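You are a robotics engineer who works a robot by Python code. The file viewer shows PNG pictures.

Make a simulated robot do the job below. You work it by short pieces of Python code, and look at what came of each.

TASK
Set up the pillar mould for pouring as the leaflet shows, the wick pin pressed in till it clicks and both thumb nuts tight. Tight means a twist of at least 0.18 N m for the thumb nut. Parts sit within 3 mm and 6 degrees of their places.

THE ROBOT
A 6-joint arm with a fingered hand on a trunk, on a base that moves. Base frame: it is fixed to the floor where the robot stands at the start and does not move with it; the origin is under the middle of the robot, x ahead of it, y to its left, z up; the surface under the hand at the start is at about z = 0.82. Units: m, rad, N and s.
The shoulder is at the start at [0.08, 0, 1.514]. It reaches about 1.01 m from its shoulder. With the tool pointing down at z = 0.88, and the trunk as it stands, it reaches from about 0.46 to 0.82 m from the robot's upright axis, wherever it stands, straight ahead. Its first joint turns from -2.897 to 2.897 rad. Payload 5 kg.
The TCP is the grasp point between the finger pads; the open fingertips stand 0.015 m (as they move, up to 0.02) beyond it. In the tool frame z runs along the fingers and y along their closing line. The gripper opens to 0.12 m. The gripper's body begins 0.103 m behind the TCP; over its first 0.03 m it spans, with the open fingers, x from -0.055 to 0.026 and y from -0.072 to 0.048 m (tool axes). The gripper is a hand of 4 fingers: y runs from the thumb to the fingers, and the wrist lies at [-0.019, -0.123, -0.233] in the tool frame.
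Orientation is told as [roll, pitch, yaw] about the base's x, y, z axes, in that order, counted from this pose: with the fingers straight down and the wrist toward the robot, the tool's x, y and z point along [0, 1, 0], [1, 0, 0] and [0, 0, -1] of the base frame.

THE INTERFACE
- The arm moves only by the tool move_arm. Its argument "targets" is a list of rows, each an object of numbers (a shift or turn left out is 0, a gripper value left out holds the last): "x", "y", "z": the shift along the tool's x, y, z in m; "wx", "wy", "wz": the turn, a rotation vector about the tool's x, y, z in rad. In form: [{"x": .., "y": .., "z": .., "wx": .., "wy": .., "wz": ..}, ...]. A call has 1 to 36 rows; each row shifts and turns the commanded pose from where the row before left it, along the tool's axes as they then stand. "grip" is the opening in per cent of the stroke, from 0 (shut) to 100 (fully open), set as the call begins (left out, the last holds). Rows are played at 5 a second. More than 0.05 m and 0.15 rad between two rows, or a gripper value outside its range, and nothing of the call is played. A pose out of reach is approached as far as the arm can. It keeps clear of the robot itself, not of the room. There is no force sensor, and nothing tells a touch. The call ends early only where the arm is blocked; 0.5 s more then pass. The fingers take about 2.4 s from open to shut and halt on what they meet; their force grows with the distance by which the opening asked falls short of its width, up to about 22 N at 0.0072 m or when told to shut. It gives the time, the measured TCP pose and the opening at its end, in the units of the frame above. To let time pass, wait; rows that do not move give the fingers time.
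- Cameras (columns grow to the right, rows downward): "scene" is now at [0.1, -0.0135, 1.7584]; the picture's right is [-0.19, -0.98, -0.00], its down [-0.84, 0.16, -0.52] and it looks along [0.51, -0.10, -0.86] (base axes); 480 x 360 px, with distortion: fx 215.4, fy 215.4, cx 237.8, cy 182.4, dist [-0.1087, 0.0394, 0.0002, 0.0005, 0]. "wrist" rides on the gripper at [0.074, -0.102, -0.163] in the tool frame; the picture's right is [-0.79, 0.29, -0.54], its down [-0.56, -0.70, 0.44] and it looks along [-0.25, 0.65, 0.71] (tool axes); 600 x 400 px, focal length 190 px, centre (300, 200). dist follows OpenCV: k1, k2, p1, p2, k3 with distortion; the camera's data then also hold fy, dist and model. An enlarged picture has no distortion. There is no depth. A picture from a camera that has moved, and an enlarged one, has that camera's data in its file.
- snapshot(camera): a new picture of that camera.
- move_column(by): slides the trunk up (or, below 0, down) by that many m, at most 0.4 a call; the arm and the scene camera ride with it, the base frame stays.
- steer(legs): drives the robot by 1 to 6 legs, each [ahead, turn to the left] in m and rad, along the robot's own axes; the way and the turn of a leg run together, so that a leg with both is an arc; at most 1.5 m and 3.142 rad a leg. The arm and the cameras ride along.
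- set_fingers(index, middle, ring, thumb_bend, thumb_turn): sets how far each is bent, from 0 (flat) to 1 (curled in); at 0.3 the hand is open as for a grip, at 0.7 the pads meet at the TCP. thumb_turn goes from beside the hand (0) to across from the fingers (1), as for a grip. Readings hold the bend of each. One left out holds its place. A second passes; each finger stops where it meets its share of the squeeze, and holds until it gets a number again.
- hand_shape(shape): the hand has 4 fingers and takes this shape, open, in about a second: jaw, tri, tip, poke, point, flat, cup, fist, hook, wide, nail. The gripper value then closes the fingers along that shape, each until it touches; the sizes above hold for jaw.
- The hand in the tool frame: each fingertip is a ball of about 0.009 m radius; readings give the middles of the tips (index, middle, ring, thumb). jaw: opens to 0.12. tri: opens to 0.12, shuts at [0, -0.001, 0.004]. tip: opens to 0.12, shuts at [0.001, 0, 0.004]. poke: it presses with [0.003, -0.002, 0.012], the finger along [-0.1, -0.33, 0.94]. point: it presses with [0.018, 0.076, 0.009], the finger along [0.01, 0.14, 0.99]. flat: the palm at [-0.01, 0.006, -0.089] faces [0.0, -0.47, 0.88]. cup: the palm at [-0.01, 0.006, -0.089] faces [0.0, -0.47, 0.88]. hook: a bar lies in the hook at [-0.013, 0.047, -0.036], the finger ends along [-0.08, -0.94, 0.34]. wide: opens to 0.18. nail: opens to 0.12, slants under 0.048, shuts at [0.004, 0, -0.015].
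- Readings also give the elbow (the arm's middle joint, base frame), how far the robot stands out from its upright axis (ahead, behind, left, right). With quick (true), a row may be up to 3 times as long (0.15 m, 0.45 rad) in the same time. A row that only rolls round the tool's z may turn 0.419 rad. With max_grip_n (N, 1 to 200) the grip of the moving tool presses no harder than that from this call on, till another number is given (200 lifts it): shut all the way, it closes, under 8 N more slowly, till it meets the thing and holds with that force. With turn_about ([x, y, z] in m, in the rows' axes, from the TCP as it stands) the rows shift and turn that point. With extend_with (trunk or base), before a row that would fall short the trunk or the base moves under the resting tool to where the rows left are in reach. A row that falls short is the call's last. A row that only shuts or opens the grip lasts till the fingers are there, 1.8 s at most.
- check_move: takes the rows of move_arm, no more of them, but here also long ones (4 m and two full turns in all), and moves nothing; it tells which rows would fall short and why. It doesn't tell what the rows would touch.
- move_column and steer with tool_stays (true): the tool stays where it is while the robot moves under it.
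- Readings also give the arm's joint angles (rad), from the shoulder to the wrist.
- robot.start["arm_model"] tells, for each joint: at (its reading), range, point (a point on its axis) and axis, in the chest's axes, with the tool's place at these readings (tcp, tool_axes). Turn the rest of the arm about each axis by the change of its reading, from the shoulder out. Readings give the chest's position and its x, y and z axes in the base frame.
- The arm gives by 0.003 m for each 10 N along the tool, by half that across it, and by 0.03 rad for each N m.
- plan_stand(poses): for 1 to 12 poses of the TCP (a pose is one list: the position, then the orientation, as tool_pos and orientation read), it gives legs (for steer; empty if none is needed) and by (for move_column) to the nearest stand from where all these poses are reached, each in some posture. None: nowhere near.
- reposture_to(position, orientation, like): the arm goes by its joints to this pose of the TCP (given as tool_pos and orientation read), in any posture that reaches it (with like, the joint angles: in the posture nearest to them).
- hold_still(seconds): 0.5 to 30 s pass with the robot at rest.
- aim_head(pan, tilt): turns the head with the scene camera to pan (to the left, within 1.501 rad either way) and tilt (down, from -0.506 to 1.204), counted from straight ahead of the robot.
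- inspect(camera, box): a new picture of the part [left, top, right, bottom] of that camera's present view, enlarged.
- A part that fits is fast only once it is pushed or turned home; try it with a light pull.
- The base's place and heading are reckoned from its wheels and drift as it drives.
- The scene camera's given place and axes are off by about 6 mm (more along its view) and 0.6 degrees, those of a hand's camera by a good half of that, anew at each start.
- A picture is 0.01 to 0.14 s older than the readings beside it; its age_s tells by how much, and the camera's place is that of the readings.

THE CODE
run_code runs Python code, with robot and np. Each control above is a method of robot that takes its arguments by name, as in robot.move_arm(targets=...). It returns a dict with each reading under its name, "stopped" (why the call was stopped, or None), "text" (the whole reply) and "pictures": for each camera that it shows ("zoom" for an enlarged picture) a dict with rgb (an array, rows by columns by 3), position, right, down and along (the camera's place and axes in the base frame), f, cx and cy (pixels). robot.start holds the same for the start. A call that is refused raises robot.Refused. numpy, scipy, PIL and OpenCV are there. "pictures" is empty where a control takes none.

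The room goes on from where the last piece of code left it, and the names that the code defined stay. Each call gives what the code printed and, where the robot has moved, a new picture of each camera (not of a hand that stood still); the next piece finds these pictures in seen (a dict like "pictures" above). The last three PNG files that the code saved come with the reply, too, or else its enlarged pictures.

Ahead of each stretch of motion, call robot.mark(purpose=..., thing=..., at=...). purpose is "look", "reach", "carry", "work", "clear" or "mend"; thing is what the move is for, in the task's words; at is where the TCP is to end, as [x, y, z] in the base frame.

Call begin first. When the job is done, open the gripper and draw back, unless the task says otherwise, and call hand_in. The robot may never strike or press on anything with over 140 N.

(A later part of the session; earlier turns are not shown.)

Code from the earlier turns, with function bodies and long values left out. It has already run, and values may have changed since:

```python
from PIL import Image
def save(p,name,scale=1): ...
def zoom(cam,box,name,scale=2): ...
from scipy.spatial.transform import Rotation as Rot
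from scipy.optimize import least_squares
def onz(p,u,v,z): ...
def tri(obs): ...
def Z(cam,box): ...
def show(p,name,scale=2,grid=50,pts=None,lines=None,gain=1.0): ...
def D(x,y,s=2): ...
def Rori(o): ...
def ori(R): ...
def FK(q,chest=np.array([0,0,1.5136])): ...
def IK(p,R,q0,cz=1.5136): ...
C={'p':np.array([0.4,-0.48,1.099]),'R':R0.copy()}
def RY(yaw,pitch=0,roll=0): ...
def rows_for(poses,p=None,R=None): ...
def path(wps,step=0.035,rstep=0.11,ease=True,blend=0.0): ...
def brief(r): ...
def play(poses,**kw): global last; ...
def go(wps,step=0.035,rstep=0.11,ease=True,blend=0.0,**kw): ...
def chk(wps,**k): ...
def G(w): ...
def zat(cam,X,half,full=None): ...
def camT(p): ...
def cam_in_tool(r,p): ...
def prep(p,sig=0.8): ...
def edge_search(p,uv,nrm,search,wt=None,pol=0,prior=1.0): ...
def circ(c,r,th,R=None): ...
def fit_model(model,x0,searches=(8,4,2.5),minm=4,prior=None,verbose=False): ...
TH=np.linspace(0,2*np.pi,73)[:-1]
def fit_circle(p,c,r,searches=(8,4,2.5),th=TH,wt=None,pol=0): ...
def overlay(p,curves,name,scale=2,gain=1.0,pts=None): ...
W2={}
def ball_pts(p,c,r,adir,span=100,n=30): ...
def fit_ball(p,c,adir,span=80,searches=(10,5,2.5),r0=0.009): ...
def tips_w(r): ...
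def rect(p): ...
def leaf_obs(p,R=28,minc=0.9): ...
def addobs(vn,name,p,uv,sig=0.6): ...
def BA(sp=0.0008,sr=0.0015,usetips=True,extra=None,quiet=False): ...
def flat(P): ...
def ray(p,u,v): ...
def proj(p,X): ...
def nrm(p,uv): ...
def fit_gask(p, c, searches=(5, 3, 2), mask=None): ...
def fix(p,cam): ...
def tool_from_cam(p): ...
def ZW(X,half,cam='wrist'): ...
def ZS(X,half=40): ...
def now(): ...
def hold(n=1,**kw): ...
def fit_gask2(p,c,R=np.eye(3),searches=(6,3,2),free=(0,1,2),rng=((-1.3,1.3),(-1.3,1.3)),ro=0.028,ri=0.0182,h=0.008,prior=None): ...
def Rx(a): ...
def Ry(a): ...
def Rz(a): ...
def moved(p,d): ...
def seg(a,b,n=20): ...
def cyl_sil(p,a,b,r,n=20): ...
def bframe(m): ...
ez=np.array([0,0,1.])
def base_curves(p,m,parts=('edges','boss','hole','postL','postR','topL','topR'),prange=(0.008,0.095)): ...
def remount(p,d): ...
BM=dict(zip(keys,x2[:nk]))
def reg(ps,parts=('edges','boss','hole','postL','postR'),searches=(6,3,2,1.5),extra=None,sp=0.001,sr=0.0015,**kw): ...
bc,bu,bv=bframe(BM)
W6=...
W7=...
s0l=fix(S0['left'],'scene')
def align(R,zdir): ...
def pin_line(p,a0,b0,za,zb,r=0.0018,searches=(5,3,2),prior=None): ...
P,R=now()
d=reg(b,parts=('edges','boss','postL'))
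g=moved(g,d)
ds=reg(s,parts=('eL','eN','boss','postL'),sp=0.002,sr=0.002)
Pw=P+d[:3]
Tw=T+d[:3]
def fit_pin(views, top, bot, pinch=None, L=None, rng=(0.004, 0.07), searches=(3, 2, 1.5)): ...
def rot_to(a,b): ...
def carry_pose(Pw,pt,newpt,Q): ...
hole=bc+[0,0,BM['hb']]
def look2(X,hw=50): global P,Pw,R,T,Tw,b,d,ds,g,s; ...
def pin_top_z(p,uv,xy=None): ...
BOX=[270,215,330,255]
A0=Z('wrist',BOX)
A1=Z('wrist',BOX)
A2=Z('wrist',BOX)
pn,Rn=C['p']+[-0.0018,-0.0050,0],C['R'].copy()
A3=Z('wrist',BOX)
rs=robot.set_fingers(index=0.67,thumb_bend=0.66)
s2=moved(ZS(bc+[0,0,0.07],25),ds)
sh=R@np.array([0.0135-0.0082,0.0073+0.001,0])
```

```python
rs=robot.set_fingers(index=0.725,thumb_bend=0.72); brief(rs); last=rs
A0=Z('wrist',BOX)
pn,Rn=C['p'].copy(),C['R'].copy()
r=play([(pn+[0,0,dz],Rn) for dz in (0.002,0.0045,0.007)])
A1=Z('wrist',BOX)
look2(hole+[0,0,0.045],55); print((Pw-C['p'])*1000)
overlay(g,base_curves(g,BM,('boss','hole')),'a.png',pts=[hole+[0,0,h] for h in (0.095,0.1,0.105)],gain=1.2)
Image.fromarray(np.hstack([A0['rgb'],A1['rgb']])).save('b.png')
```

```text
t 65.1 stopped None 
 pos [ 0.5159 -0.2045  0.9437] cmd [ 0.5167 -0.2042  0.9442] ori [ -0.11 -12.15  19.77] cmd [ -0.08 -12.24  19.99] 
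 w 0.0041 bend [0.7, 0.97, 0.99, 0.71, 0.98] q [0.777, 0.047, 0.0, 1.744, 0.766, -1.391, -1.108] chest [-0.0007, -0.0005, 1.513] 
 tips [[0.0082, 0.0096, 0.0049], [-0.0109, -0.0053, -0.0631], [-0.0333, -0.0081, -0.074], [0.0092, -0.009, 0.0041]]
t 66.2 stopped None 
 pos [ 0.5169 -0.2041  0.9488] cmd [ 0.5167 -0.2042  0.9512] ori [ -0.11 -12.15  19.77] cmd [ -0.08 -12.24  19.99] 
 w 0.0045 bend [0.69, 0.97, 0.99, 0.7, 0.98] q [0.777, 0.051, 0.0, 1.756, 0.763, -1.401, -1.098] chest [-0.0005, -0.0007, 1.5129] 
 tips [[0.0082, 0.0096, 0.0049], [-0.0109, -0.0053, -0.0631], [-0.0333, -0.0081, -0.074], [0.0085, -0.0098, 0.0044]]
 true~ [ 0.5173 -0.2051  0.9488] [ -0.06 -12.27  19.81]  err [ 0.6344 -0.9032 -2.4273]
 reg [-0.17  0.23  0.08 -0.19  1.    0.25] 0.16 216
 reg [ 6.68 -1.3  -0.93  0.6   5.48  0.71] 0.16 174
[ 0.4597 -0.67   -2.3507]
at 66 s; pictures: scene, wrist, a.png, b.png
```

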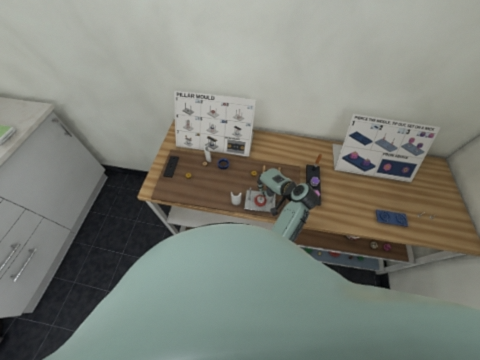

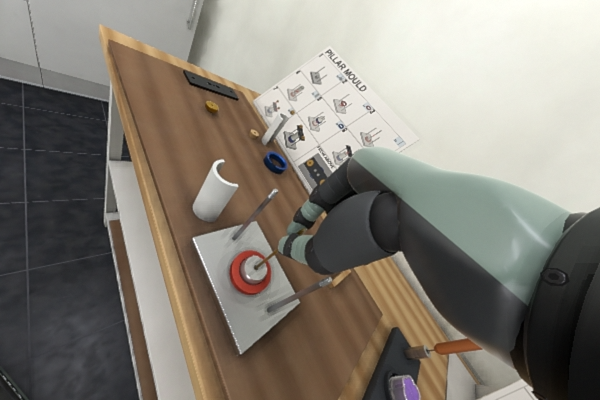

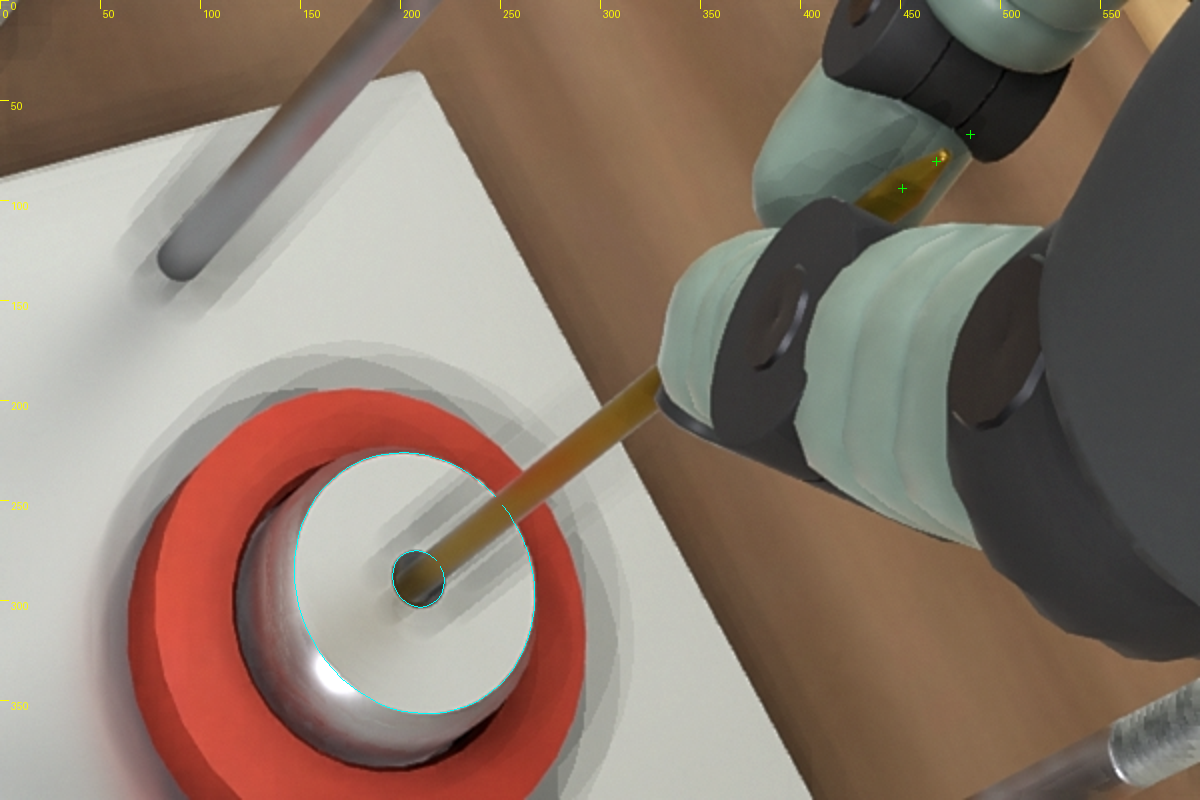

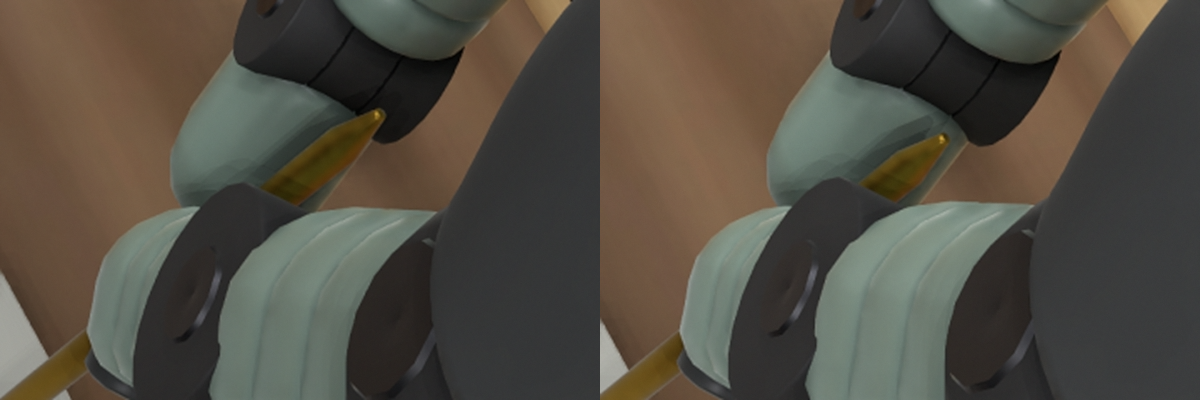

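```python
def shell_curves(p,c,yaw,ro=0.0222,ri=0.0182,h=0.086,Q=np.eye(3),parts=('to','ti','ends','bo','sil'),span=88):
    """c: top centre on the axis; yaw: direction of the convex side"""
    Rr=Q@Rot.from_euler('z',yaw).as_matrix(); th=np.radians(np.linspace(-span,span,30)); out=[]
    cb=c-h*Rr[:,2]; l=Rr.T@(np.array(p['position'])-c); a=np.arctan2(l[1],l[0])
    if 'to' in parts: out.append(circ(c,ro,th,Rr))
    if 'ti' in parts: out.append(circ(c,ri,th,Rr))
    if 'ends' in parts:
        for sg in (1,-1): out.append(seg(c+sg*(ri+0.0008)*Rr[:,1],c+sg*(ro-0.0008)*Rr[:,1],5))
    return out
def fit_shell_top(ps,c,yaw,free_r=False,searches=(6,3,2),sz=0.002):
    def mod(x): return [(p,X,None,0) for p in ps for X in shell_curves(p,x[:3],x[3],x[4],x[5])]
    x0=np.r_[c,yaw,SH['ro'],SH['ri']]
    x,e,n=fit_model(mod,x0,searches,prior=(x0,np.array([.01,.01,sz,.2]+[0.002 if free_r else 1e-5]*2))); print(' shell',x[:3],round(np.degrees(x[3]),1),x[4:],round(e,2)); return x
SH=dict(ro=0.0222,ri=0.0182,h=0.086)
c1=ZW((0.54,-0.087,0.885),60); c1=moved(c1,d)
w6=moved(W6['sh1'],W6['d']); s1=moved(ZS((0.535,-0.13,0.88),40),np.zeros(6)); dd=reg(s1,parts=('eL','eN','postL','boss'),sp=0.003,sr=0.003); s1=moved(s1,dd)
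x1=fit_shell_top([c1,w6,s1],np.array([0.5425,-0.087,0.918]),np.radians(163),True)
overlay(c1,shell_curves(c1,x1[:3],x1[3],x1[4],x1[5])+[circ(x1[:3]-[0,0,0.086],x1[4],TH)],'a.png')
SH.update(ro=x1[4],ri=x1[5])
c2=moved(ZW((0.814,0.006,0.885),50),d); w62=moved(W6['pin'],W6['d'])
x2=fit_shell_top([c2,w62,W7['pin'],s0l],np.array([0.8155,0.006,0.918]),np.radians(97.5),searches=(8,4,2))
overlay(w62,shell_curves(w62,x2[:3],x2[3],x2[4],x2[5])+[circ(x2[:3]-[0,0,0.086],x2[4],TH)],'b.png')
# finger joint positions from an earlier picture (tri shape, tips at y=0.046)
p=fix(W2['base'],'wrist'); Pt,Rt=tool_from_cam(p)
for nm,uv,xx in (('DIP',(828,470),0.022),('PIP',(882,412),0.025),('thIP',(765,752),0.012),('thMP',(845,715),0.016)):
    o,dd=ray(p,*D(*uv)); o=Rt.T@(o-Pt); dd=Rt.T@dd; print(nm,o+dd*(xx-o[0])/dd[0],dd)
qn=np.array(last['joint angles'])
for nm,pp,Rr in [('s1 pick',(0.535,-0.085,0.917),RY(-107)),('s1 pick lean',(0.535,-0.085,0.917),RY(-107)@Ry(12)),('s1 above',(0.535,-0.085,0.97),RY(-107)@Ry(12)),('s1 above20',(0.535,-0.085,0.97),RY(-107)@Ry(20)),('mid',(0.46,-0.12,0.955),RY(-90)@Ry(12)),('place1',(0.508,-0.199,0.955),RY(-73)@Ry(12)),('place2',(0.521,-0.195,0.96),RY(-73)),('pre2',(0.6,-0.22,0.96),RY(-73))]:
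    q,e=IK(np.array(pp),Rr,qn,1.513); print(nm,q.round(2),round(e,4),'wrist',FK(q)[2][5].round(3),'z',Rr[:,2].round(2))
```

```text
reg [ 5.95 -0.51 -0.57 -0.1   4.82  0.31] 0.14 174
 shell [ 0.5431 -0.0867  0.9175] 163.0 [0.0222 0.0181] 0.27
 shell [0.814  0.0048 0.9182] 98.3 [0.0222 0.0181] 0.47
DIP [ 0.022   0.0463 -0.0149] [-0.249   0.6868  0.6828]
PIP [ 0.025   0.0477 -0.0493] [-0.2613  0.7713  0.5804]
thIP [ 0.012  -0.054  -0.0231] [-0.3989  0.2921  0.8692]
thMP [ 0.016  -0.0533 -0.0617] [-0.4752  0.3776  0.7947]
s1 pick [-0.08  0.24  0.    1.52 -0.64 -1.94  1.77] 0.0 wrist [0.552 0.038 1.151] z [ 0.  0. -1.]
s1 pick lean [-0.12  0.12  0.    1.64 -0.69 -1.81  1.9 ] 0.0 wrist [0.506 0.052 1.141] z [ 0.2  -0.06 -0.98]
s1 above [-0.12  0.14  0.    1.77 -0.72 -1.93  1.8 ] 0.0 wrist [0.506 0.052 1.194] z [ 0.2  -0.06 -0.98]
s1 above20 [-0.15  0.07  0.    1.83 -0.75 -1.83  1.91] 0.0 wrist [0.477 0.061 1.183] z [ 0.33 -0.1  -0.94]
mid [-0.01 -0.15  0.    2.05 -0.65 -1.67  1.5 ] 0.0 wrist [0.393 0.003 1.179] z [ 0.21  0.   -0.98]
place1 [ 0.3  -0.07  0.    1.98 -0.42 -1.38  1.01] 0.0 wrist [ 0.408 -0.101  1.179] z [ 0.2   0.06 -0.98]
place2 [ 0.21  0.06  0.    1.87 -0.55 -1.58  0.96] 0.0 wrist [ 0.466 -0.083  1.194] z [ 0.  0. -1.]
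pre2 [ 0.23  0.26  0.    1.61 -0.55 -1.52  0.98] 0.0 wrist [ 0.545 -0.108  1.194] z [ 0.  0. -1.]
at 66 s; pictures: a.png, b.png
```

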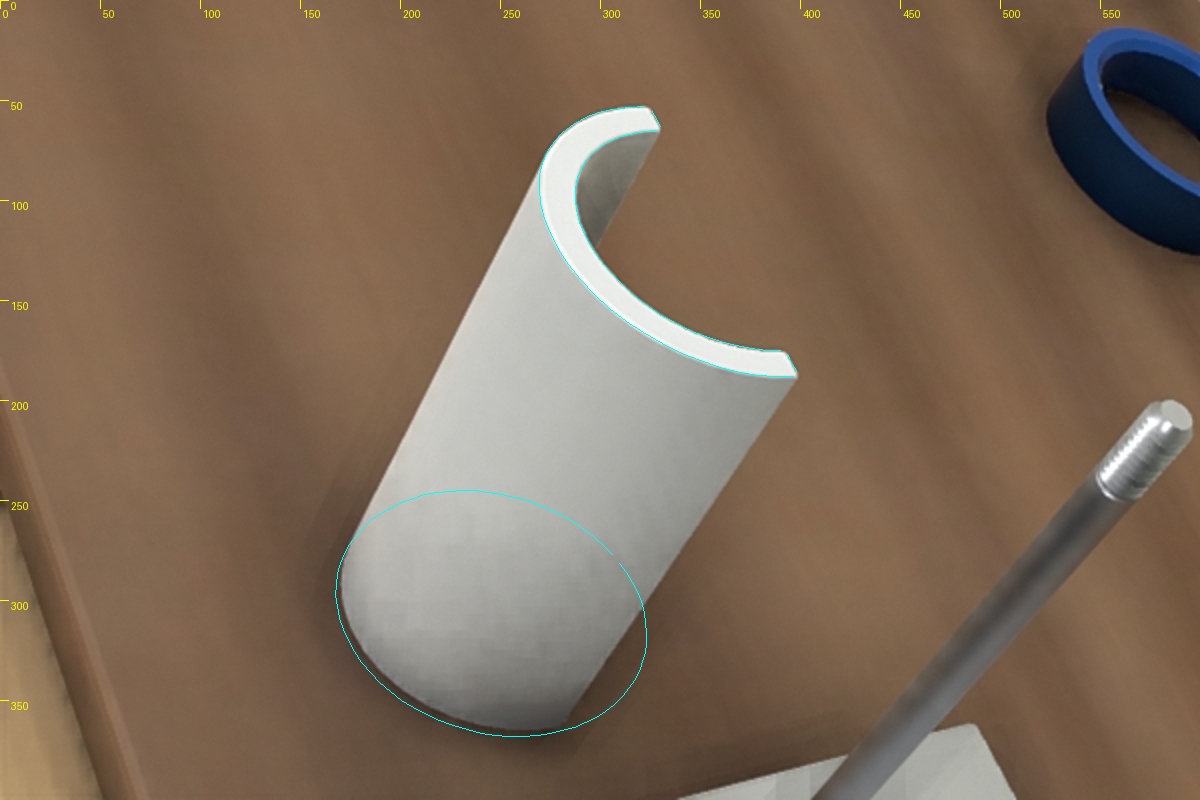

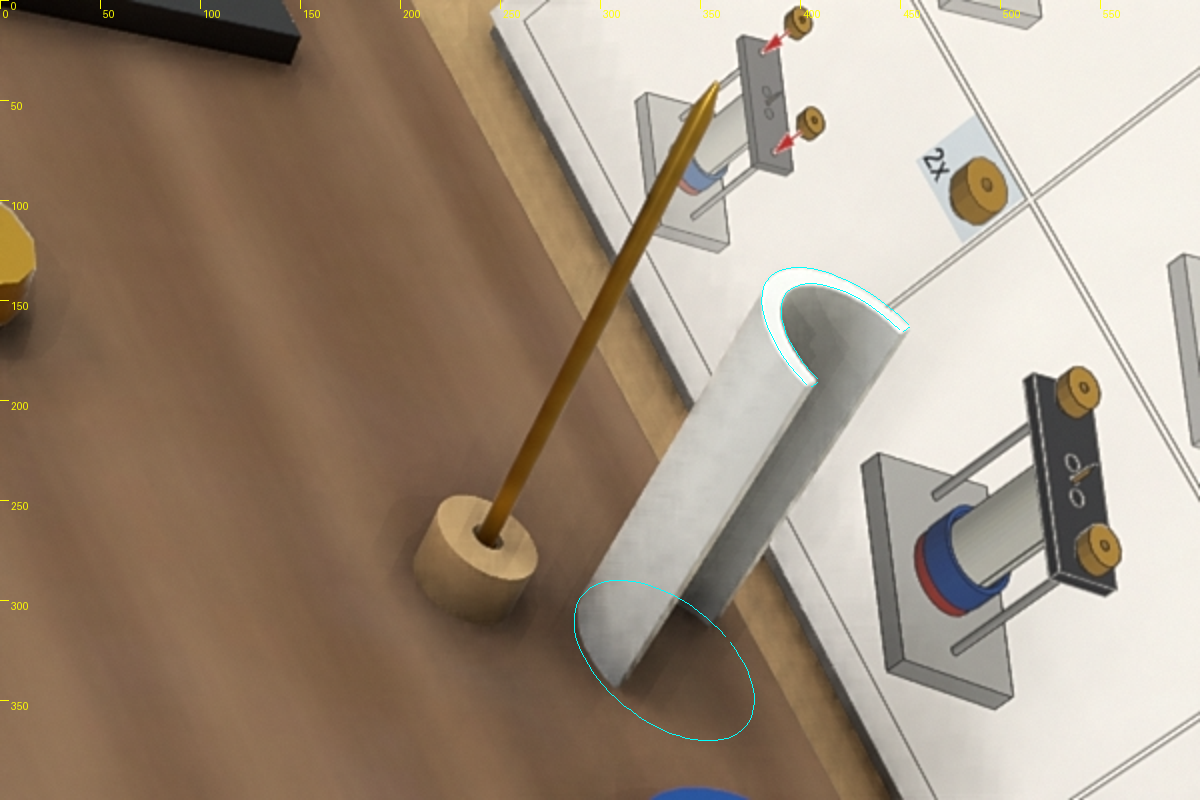

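```python
SH['h']=0.084
def dirv(a): return np.array([np.cos(np.radians(a)),np.sin(np.radians(a)),0])
R1=RY(-107)@Ry(18)
sh1=x1[:3].copy()
pin1=sh1+0.007*dirv(163)+[0,0,-0.008]
tcp1=pin1-R1@[0.0008,-0.0005,0.0042]
robot.mark(purpose='clear',thing='wick pin',at=[0.517,-0.204,0.995])
r=hold(1,grip=G(0.054),max_grip_n=8)
wps=[((0.517,-0.203,0.995),RY(12,-8)),((0.533,-0.10,0.992),RY(-100)@Ry(18)),((tcp1[0],tcp1[1],0.98),R1),((tcp1[0],tcp1[1],0.945),R1)]
chk(wps)
robot.mark(purpose='reach',thing='first half shell',at=list(map(float,tcp1)))
r=go(wps,step=0.022,rstep=0.13,blend=0.006)
P,R=now(); T=P+np.array(r['fingertips'])@R.T
g=ZW(sh1+[0,0,-0.02],70); b=ZW(bc+[0,0,0.03],130)
overlay(b,base_curves(b,BM),'b.png')
overlay(g,shell_curves(g,sh1,np.radians(163)),'a.png',pts=T)
```

```text
t 68.1 stopped None 
 pos [ 0.5171 -0.2046  0.9514] cmd [ 0.5167 -0.2042  0.9512] ori [ -0.11 -12.38  19.77] cmd [ -0.08 -12.24  19.99] 
 w 0.051 bend [0.51, 0.93, 0.95, 0.53, 1.0] q [0.778, 0.051, 0.0, 1.759, 0.764, -1.405, -1.094] chest [-0.0005, -0.0005, 1.513] 
 tips [[-0.0005, 0.0363, 0.0051], [-0.0104, -0.0034, -0.0567], [-0.0331, -0.0077, -0.0657], [-0.0002, -0.0372, 0.0044]]
every row is in reach
fingertips at the last pose, as now bent (base frame): [[0.526, -0.119, 0.94], [0.51, -0.072, 0.995], [0.488, -0.061, 0.997], [0.547, -0.049, 0.941]]
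t 72.8 stopped None 
 pos [ 0.5352 -0.0843  0.9447] cmd [ 0.5342 -0.0846  0.945 ] ori [  17.76   -0.06 -107.2 ] cmd [  18.    0. -107.] 
 w 0.051 bend [0.51, 0.93, 0.95, 0.53, 1.0] q [-0.147, 0.08, 0.0, 1.747, -0.73, -1.805, 1.937] chest [-0.0003, -0.0002, 1.513] 
 tips [[-0.0005, 0.0363, 0.0051], [-0.0104, -0.0034, -0.0567], [-0.0331, -0.0077, -0.0657], [-0.0002, -0.0372, 0.0044]]
 true~ [ 0.5356 -0.0846  0.9439] [  17.8    -0.08 -107.22]  err [ 1.3204 -0.0789 -1.1186]
at 73 s; pictures: scene, wrist, b.png, a.png
```

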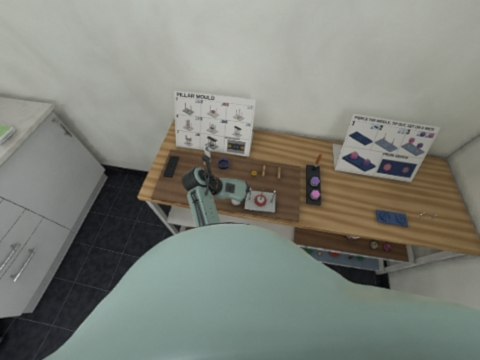

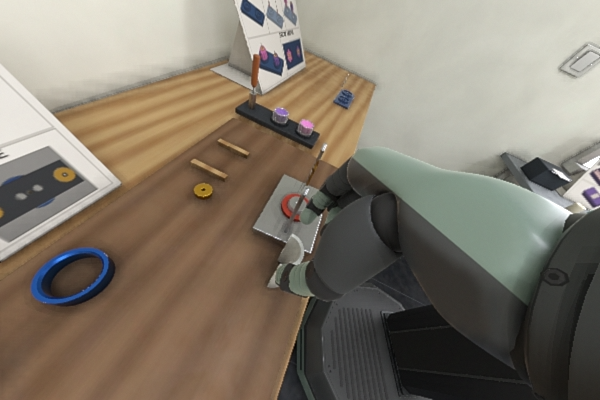

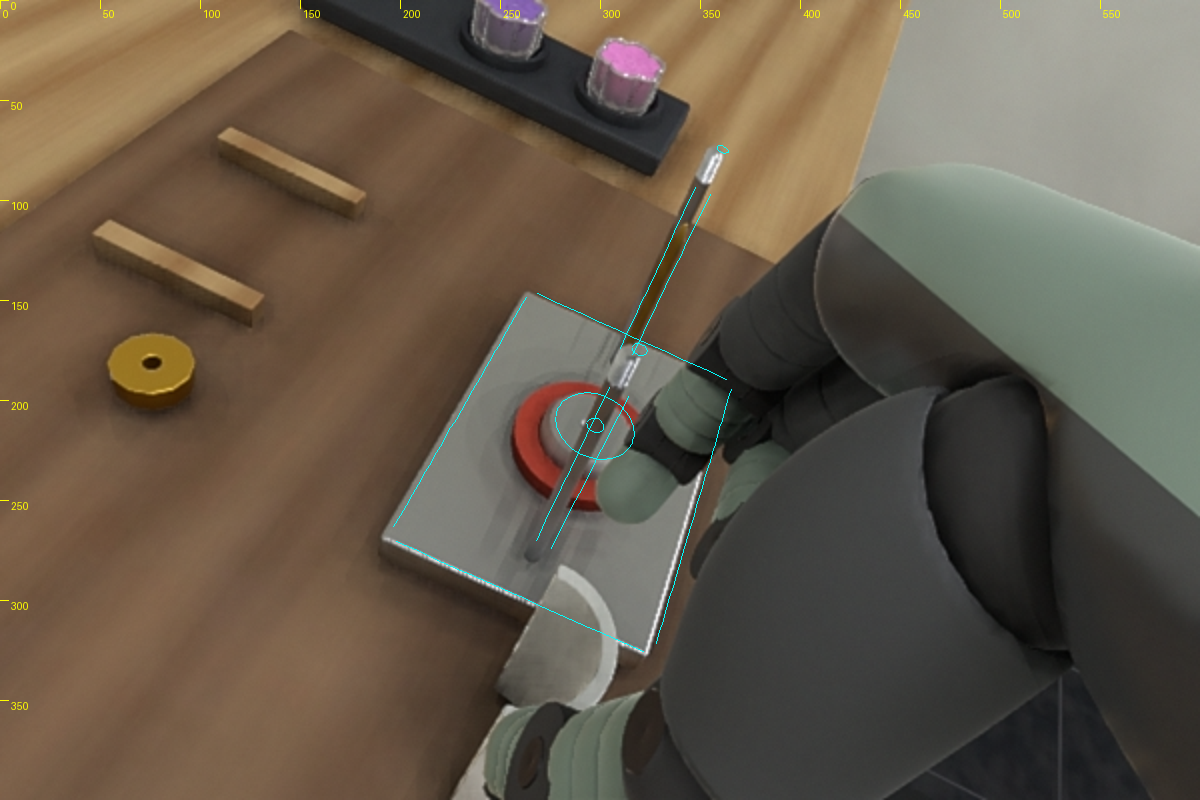

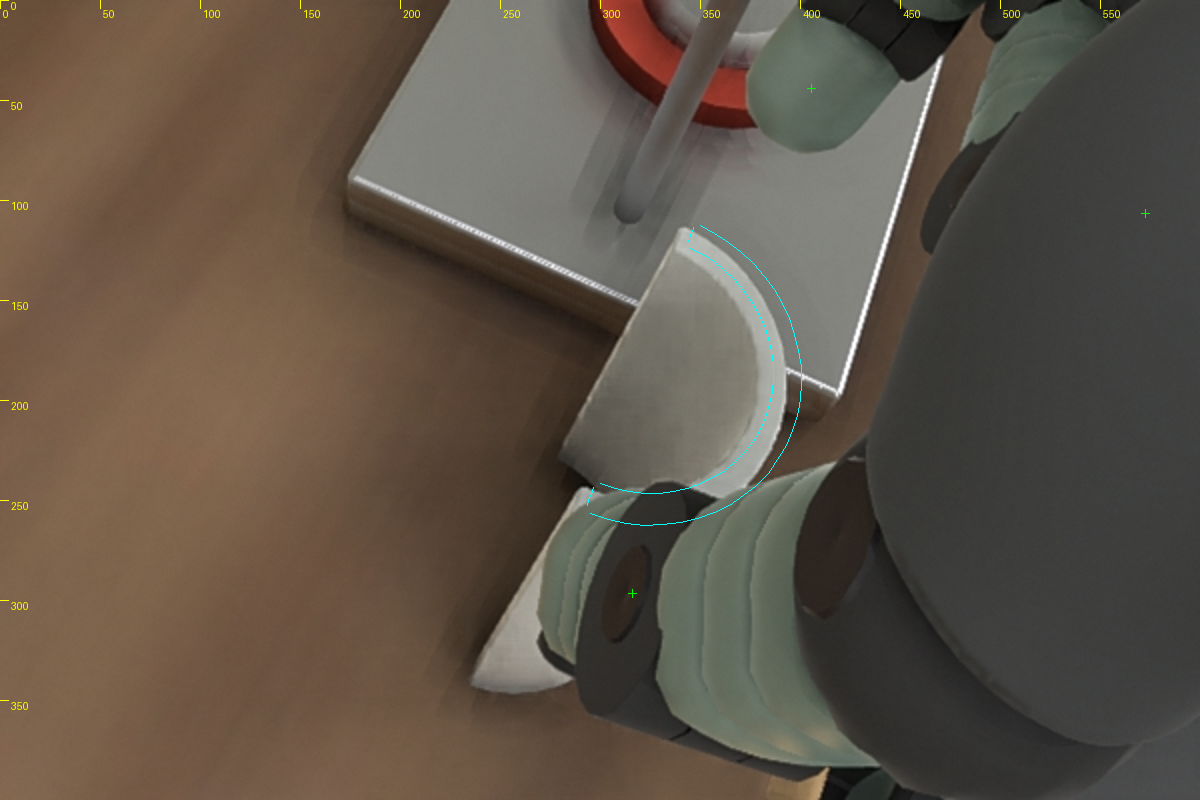

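```python
d=reg(b,parts=('eL','eF','eR','postL','postR'),searches=(8,4,2,1.5),sp=0.002,sr=0.002,prange=(0.008,0.05))
gq=moved(g,d); xs=fit_shell_top([gq],sh1,np.radians(163),searches=(5,3,2),sz=0.0003)
Pw=P+d[:3]; print((Pw-C['p'])*1000)
pin1=xs[:3]+0.007*dirv(163)+[0,0,-0.008]
pc=np.array([0.0002,-0.0005,0.0047])
tcp1=pin1-R@pc
r=go([(C['p']+(tcp1-Pw),R1)],step=0.011)
P,R=now(); T=P+np.array(r['fingertips'])@R.T
g=ZW(sh1+[0,0,-0.02],75); b=ZW(bc+[0,0,0.03],130)
d=reg(b,parts=('eL','eF','postL'),searches=(8,4,2,1.5),sp=0.002,sr=0.002,prange=(0.008,0.05)); g=moved(g,d); Pw=P+d[:3]; Tw=T+d[:3]
xs=fit_shell_top([g],xs[:3],np.radians(163),searches=(5,3,2),sz=0.0003)
for t in (Tw[0],Tw[3]): print((t-xs[:3])@np.array([dirv(163),dirv(73),ez]).T*1000)
overlay(g,shell_curves(g,xs[:3],xs[3]),'a.png',pts=Tw)
```

```text
reg [-1.88  0.12 -3.99 -7.92  5.27  3.06] 0.19 144
 shell [ 0.543  -0.087   0.9159] 162.9 [0.0222 0.0181] 0.24
[-0.563   0.038  -5.1117]
t 74.1 stopped None 
 pos [ 0.5352 -0.0846  0.9169] cmd [ 0.5352 -0.085   0.9174] ori [  17.76   -0.06 -107.2 ] cmd [  18.    0. -107.] 
 w 0.051 bend [0.51, 0.93, 0.95, 0.53, 1.0] q [-0.145, 0.075, 0.0, 1.674, -0.717, -1.745, 1.988] chest [-0.0006, -0.0004, 1.513] 
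 tips [[-0.0005, 0.0363, 0.0051], [-0.0104, -0.0034, -0.0567], [-0.0331, -0.0077, -0.0657], [-0.0002, -0.0372, 0.0044]]
 true~ [ 0.5375 -0.0858  0.9172] [  17.73   -0.04 -107.23]  err [ 2.3079 -0.8185 -0.2177]
 reg [ -3.71 -14.5  -24.8   -0.28   0.52   0.71] 0.17 86
 shell [ 0.5417 -0.0875  0.9141] 161.2 [0.0222 0.0181] 0.87
[  2.9645 -50.9188 -26.6279]
[  2.6011  22.5787 -25.9196]
at 74 s; pictures: scene, wrist, a.png
```

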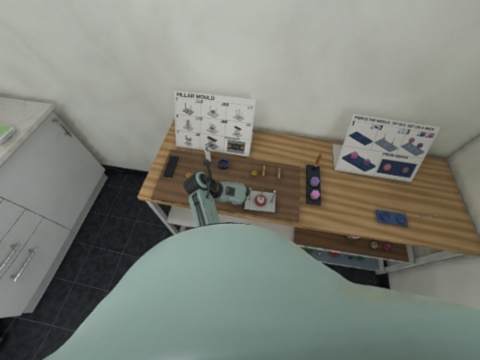

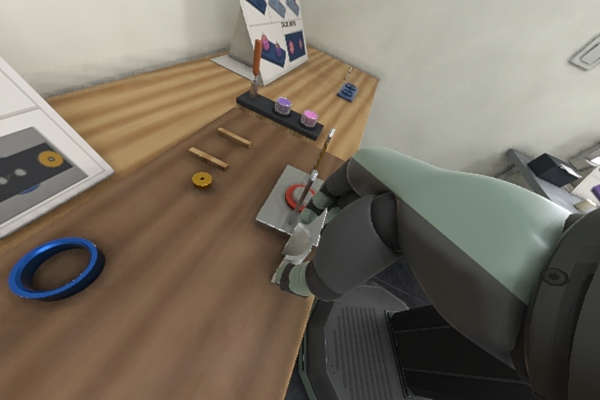

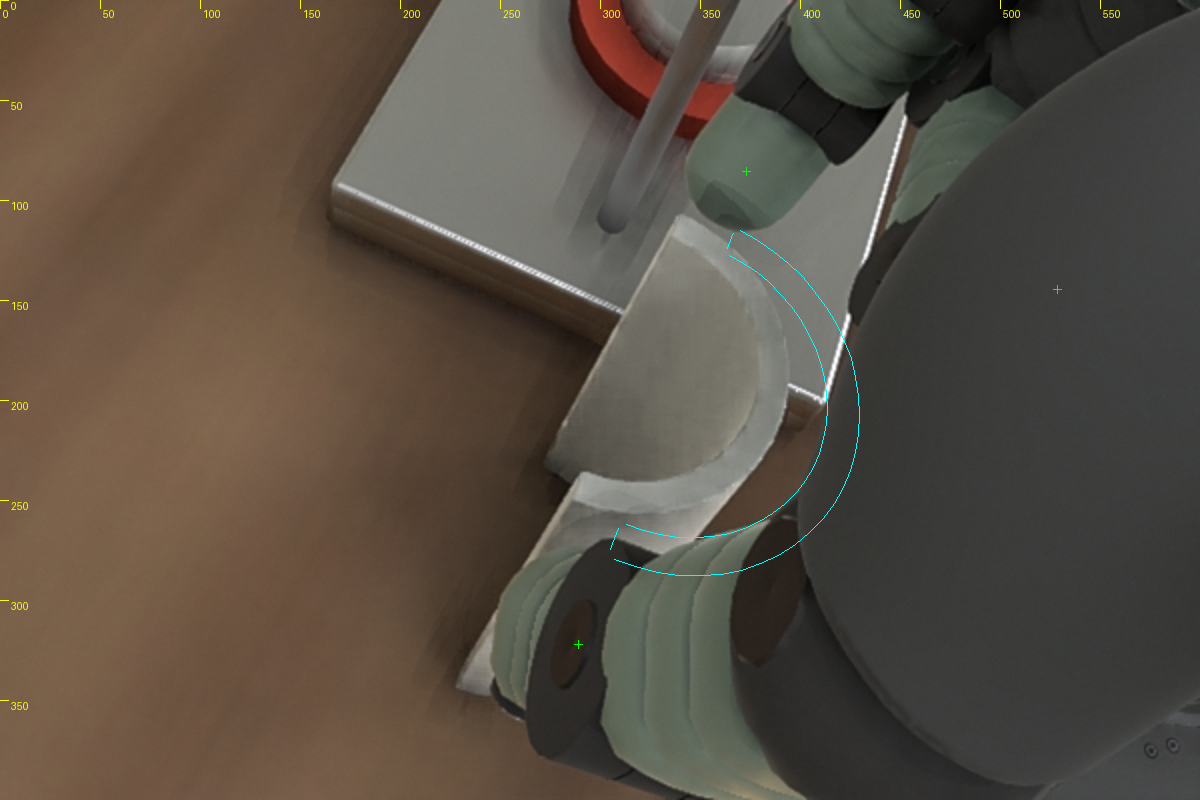

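```python
def fit_model(model,x0,searches=(8,4,2.5),minm=4,prior=None,verbose=False):
    x=np.array(x0,float)
    for s in searches:
        obs=[]
        for p,X,wt,pol in model(x):
            uv=proj(p,X); t=np.gradient(uv,axis=0); t/=np.linalg.norm(t,axis=1)[:,None]+1e-12
            n=np.stack([t[:,1],-t[:,0]],-1)
            e,mg=edge_search(p,uv,n,s,wt,pol); obs.append((e,n,mg>minm))
        fs=max(0.4,s/6)
        def raw(y): return np.concatenate([((proj(c[0],c[1])-e)*n).sum(1)[k] for c,(e,n,k) in zip(model(y),obs)])
        def f(y):
            r=raw(y); r=np.sign(r)*fs*np.sqrt(np.log1p((r/fs)**2))
            if prior is not None: r=np.r_[r,(y-prior[0])/prior[1]*0.5]
            return r
        sol=least_squares(f,x,x_scale=1e-3); x=sol.x
    res=raw(x)
    try: fit_model.sd=np.sqrt(np.diag(np.linalg.inv(sol.jac.T@sol.jac)))*0.5
    except Exception: fit_model.sd=None
    return x,float(np.median(np.abs(res))),len(res)
g=ZW(sh1+[0,0,-0.02],75)
xs=fit_shell_top([g],sh1+[0.002,-0.001,0],np.radians(163),searches=(10,5,3,2),sz=0.001)
for t in (T[0],T[3]): print((t-xs[:3])@np.array([dirv(163),dirv(73),ez]).T*1000)
overlay(g,shell_curves(g,xs[:3],xs[3])+[circ(xs[:3]-[0,0,0.084],SH['ro'],TH)],'a.png',pts=T,gain=1.3)
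d=reg(b,parts=('eL','eF','eR','postL','postR'),searches=(8,4,2,1.5),sp=0.0015,sr=0.002,prange=(0.008,0.05)); overlay(moved(b,d),base_curves(moved(b,d),BM),'b.png')
```

```text
shell [ 0.5466 -0.0868  0.9184] 163.0 [0.0222 0.0181] 0.33
[  8.0456 -38.0753  -6.1548]
[ 7.6821 35.4222 -5.4465]
 reg [-3.5   0.16 -0.91 -0.28  1.97  2.57] 0.18 137
at 74 s; pictures: a.png, b.png
```

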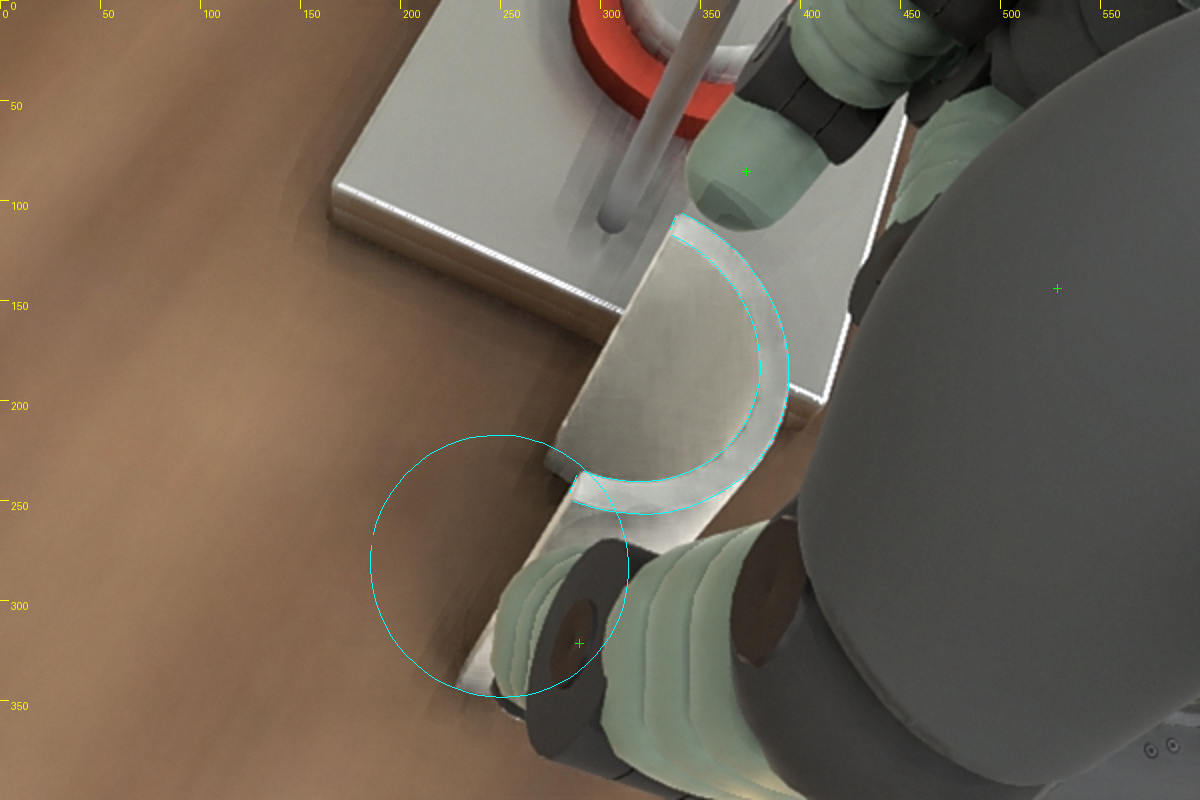

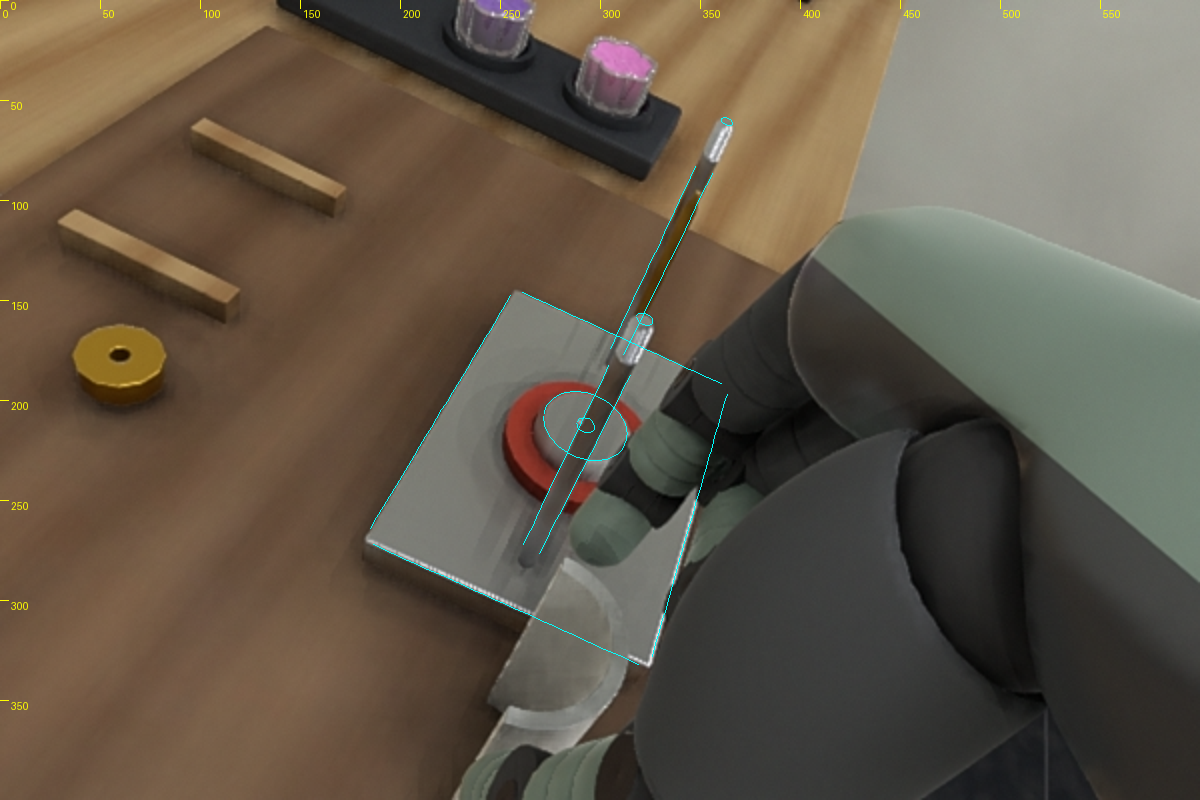

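```python
r=play([(C['p']-0.0014*dirv(163)+0.0013*dirv(73)+[0,0,-0.0025],R1)])
r=hold(1,grip=0,max_grip_n=7.5)
P,R=now(); T=P+np.array(r['fingertips'])@R.T
g=ZW(sh1+[0,0,-0.02],75)
xs=fit_shell_top([g],xs[:3],np.radians(163),searches=(10,5,3,2),sz=0.001)
for t in (T[0],T[3]): print((t-xs[:3])@np.array([dirv(163),dirv(73),ez]).T*1000)
overlay(g,shell_curves(g,xs[:3],xs[3])+[circ(xs[:3]-[0,0,0.084],SH['ro'],TH)],'a.png',pts=T,gain=1.3)
```

```text
t 74.6 stopped None 
 pos [ 0.536  -0.0842  0.9141] cmd [ 0.5369 -0.0842  0.9149] ori [  17.76   -0.06 -107.2 ] cmd [  18.    0. -107.] 
 w 0.051 bend [0.51, 0.93, 0.95, 0.53, 1.0] q [-0.147, 0.079, 0.0, 1.662, -0.717, -1.74, 1.997] chest [-0.0004, -0.0004, 1.513] 
 tips [[-0.0005, 0.0363, 0.0051], [-0.0104, -0.0034, -0.0567], [-0.0331, -0.0077, -0.0657], [-0.0002, -0.0372, 0.0044]]
t 75.9 stopped None 
 pos [ 0.536  -0.0841  0.9142] cmd [ 0.5369 -0.0842  0.9149] ori [  17.76   -0.06 -107.2 ] cmd [  18.    0. -107.] 
 w 0.0391 bend [0.57, 0.96, 0.98, 0.57, 1.0] q [-0.147, 0.079, 0.0, 1.662, -0.717, -1.738, 1.997] chest [-0.0004, -0.0004, 1.513] 
 tips [[-0.0008, 0.0279, 0.0051], [-0.0107, -0.0039, -0.0623], [-0.0327, -0.0079, -0.0722], [-0.0004, -0.0281, 0.0045]]
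 true~ [ 0.5395 -0.0857  0.9138] [  17.82   -0.09 -107.23]  err [ 2.625  -1.5042 -1.1489]
 shell [ 0.5474 -0.0873  0.9183] 162.5 [0.0222 0.0181] 0.47
[  7.3083 -28.6122  -9.5634]
[ 6.8906 27.3939 -8.9595]
at 76 s; pictures: scene, wrist, a.png
```

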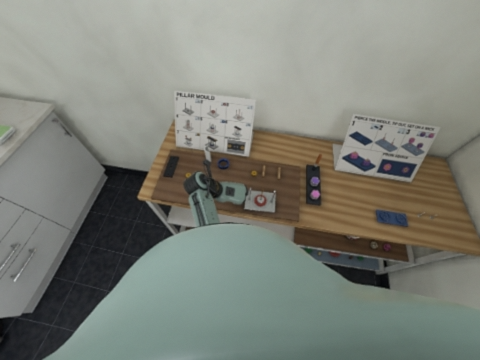

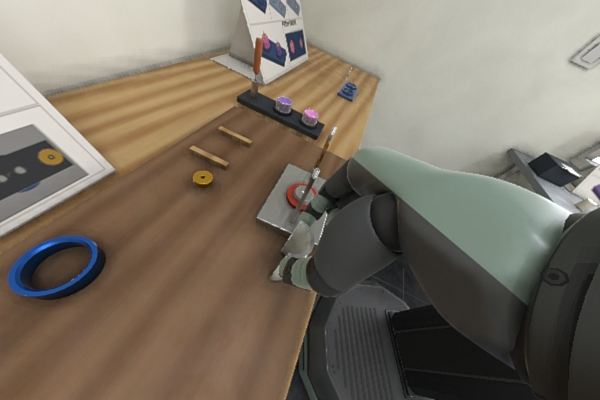

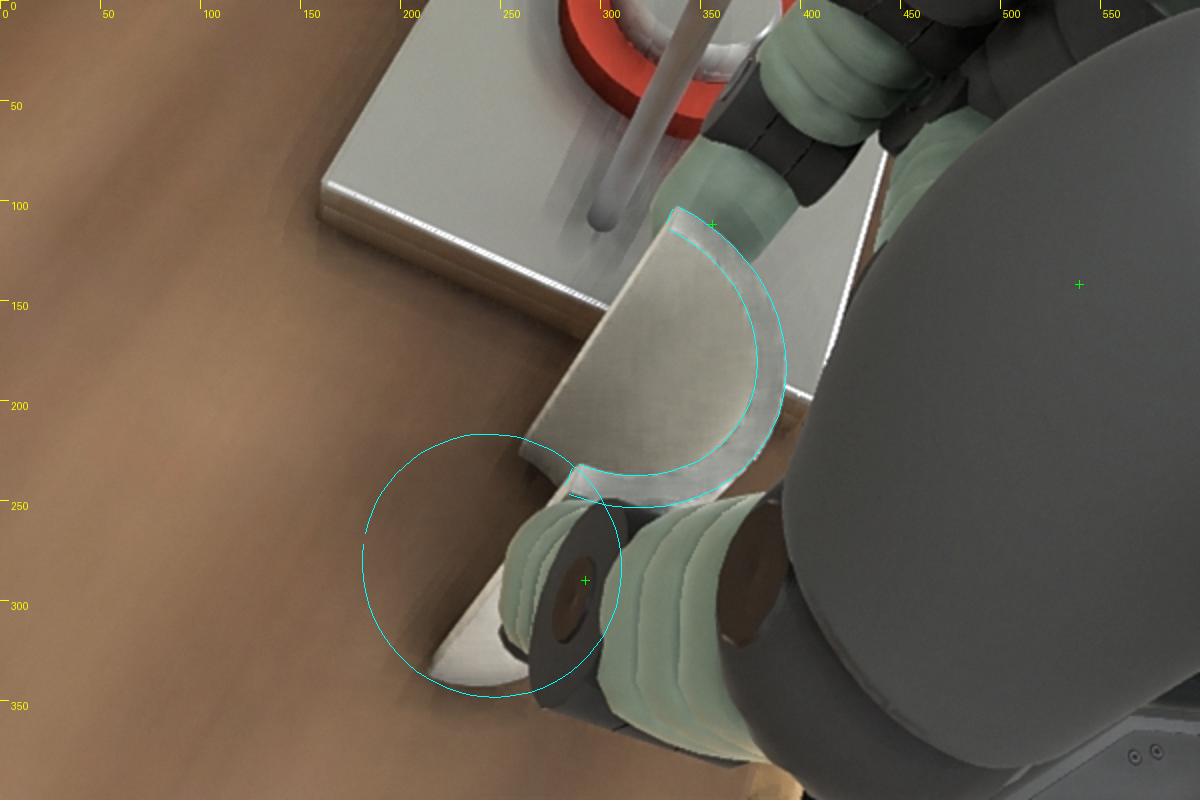

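```python
robot.mark(purpose='carry',thing='first half shell',at=[0.508,-0.199,0.937])
r=go([(C['p']+[0,0,0.008],R1)],step=0.004,ease=False)
def shell_full(p,c,Rr,parts):
    ro,ri,h=SH['ro'],SH['ri'],SH['h']; X,Y,Zz=Rr.T; cb=c-h*Zz; out=[]
    A=lambda a,b,n=20:np.radians(np.linspace(a,b,n))
    for nm,*a in parts:
        if nm=='to': out.append(circ(c,ro,A(*a),Rr))
        if nm=='ti': out.append(circ(c,ri,A(*a),Rr))
        if nm=='bo': out.append(circ(cb,ro,A(*a),Rr))
        if nm=='bi': out.append(circ(cb,ri,A(*a),Rr))
        if nm=='v':  # vertical edge: side, radius, from, to (depth below the top)
            rr=ro if a[1]=='o' else ri; q=c+a[0]*rr*Y; out.append(seg(q-a[2]*Zz,q-a[3]*Zz,20))
        if nm=='sil':
            out.append(cyl_sil(p,c-a[1]*Zz,c-a[2]*Zz,ro)[a[0]])
    return out
def fit_shell(views,c,Rr,searches=(8,5,3,2),sig=(0.003,0.003,0.003,0.1,0.1,0.1)):
    def mod(x): return [(p,X,None,0) for p,parts in views for X in shell_full(p,c+x[:3],Rot.from_rotvec(x[3:]).as_matrix()@Rr,parts)]
    x,e,n=fit_model(mod,np.zeros(6),searches,prior=(np.zeros(6),np.array(sig)))
    c2=c+x[:3];R2=Rot.from_rotvec(x[3:]).as_matrix()@Rr
    print(' shell top',c2,'bottom',c2-SH['h']*R2[:,2],'axis',R2[:,2],'yaw',round(np.degrees(np.arctan2(R2[1,0],R2[0,0])),1),round(e,2),'sd',(fit_model.sd*1000).round(1)); return c2,R2
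def Ryaw(a): return Rot.from_euler('z',np.radians(a)).as_matrix()
P,R=now(); T=P+np.array(r['fingertips'])@R.T
g=ZW(sh1+[0,0,-0.015],75)
PARTS1=[('to',-50,88),('ti',-88,88),('v',1,'o',0.004,0.08),('v',-1,'o',0.05,0.082),('bo',-88,-55),('bi',60,88)]
c0=xs[:3]+[0,0,0.007]; R0s=Rot.from_rotvec(dirv(73)*-0.05).as_matrix()@Ryaw(163)
overlay(g,shell_full(g,c0,R0s,PARTS1),'b.png',gain=1.3)
cs,Rs=fit_shell([(g,PARTS1)],c0,R0s,searches=(12,8,5,3,2))
for t in (T[0],T[3]): print(Rs.T@(t-cs)*1000)
overlay(g,shell_full(g,cs,Rs,PARTS1),'a.png',gain=1.3)
```

```text
t 76.8 stopped None 
 pos [ 0.5383 -0.0842  0.9217] cmd [ 0.5369 -0.0842  0.9229] ori [  17.76   -0.06 -107.2 ] cmd [  18.    0. -107.] 
 w 0.0379 bend [0.56, 1.0, 1.0, 0.57, 1.0] q [-0.147, 0.08, 0.0, 1.681, -0.719, -1.756, 1.981] chest [-0.0005, -0.0004, 1.513] 
 tips [[-0.0008, 0.0279, 0.0051], [-0.0115, -0.0028, -0.0687], [-0.0327, -0.0058, -0.0779], [0.0003, -0.0298, 0.0031]]
 true~ [ 0.5399 -0.0844  0.9223] [  17.73   -0.04 -107.24]  err [ 2.9774 -0.2689 -0.6259]
 shell top [ 0.548  -0.0854  0.9282] bottom [ 0.5513 -0.086   0.8442] axis [-0.0395  0.0069  0.9992] yaw 162.0 0.18 sd [0.1 0.2 0.3 1.1 1.1 1.5]
[  7.3203  29.5926 -10.4814]
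[  7.5825 -28.1261  -8.599 ]
at 77 s; pictures: scene, wrist, b.png, a.png
```

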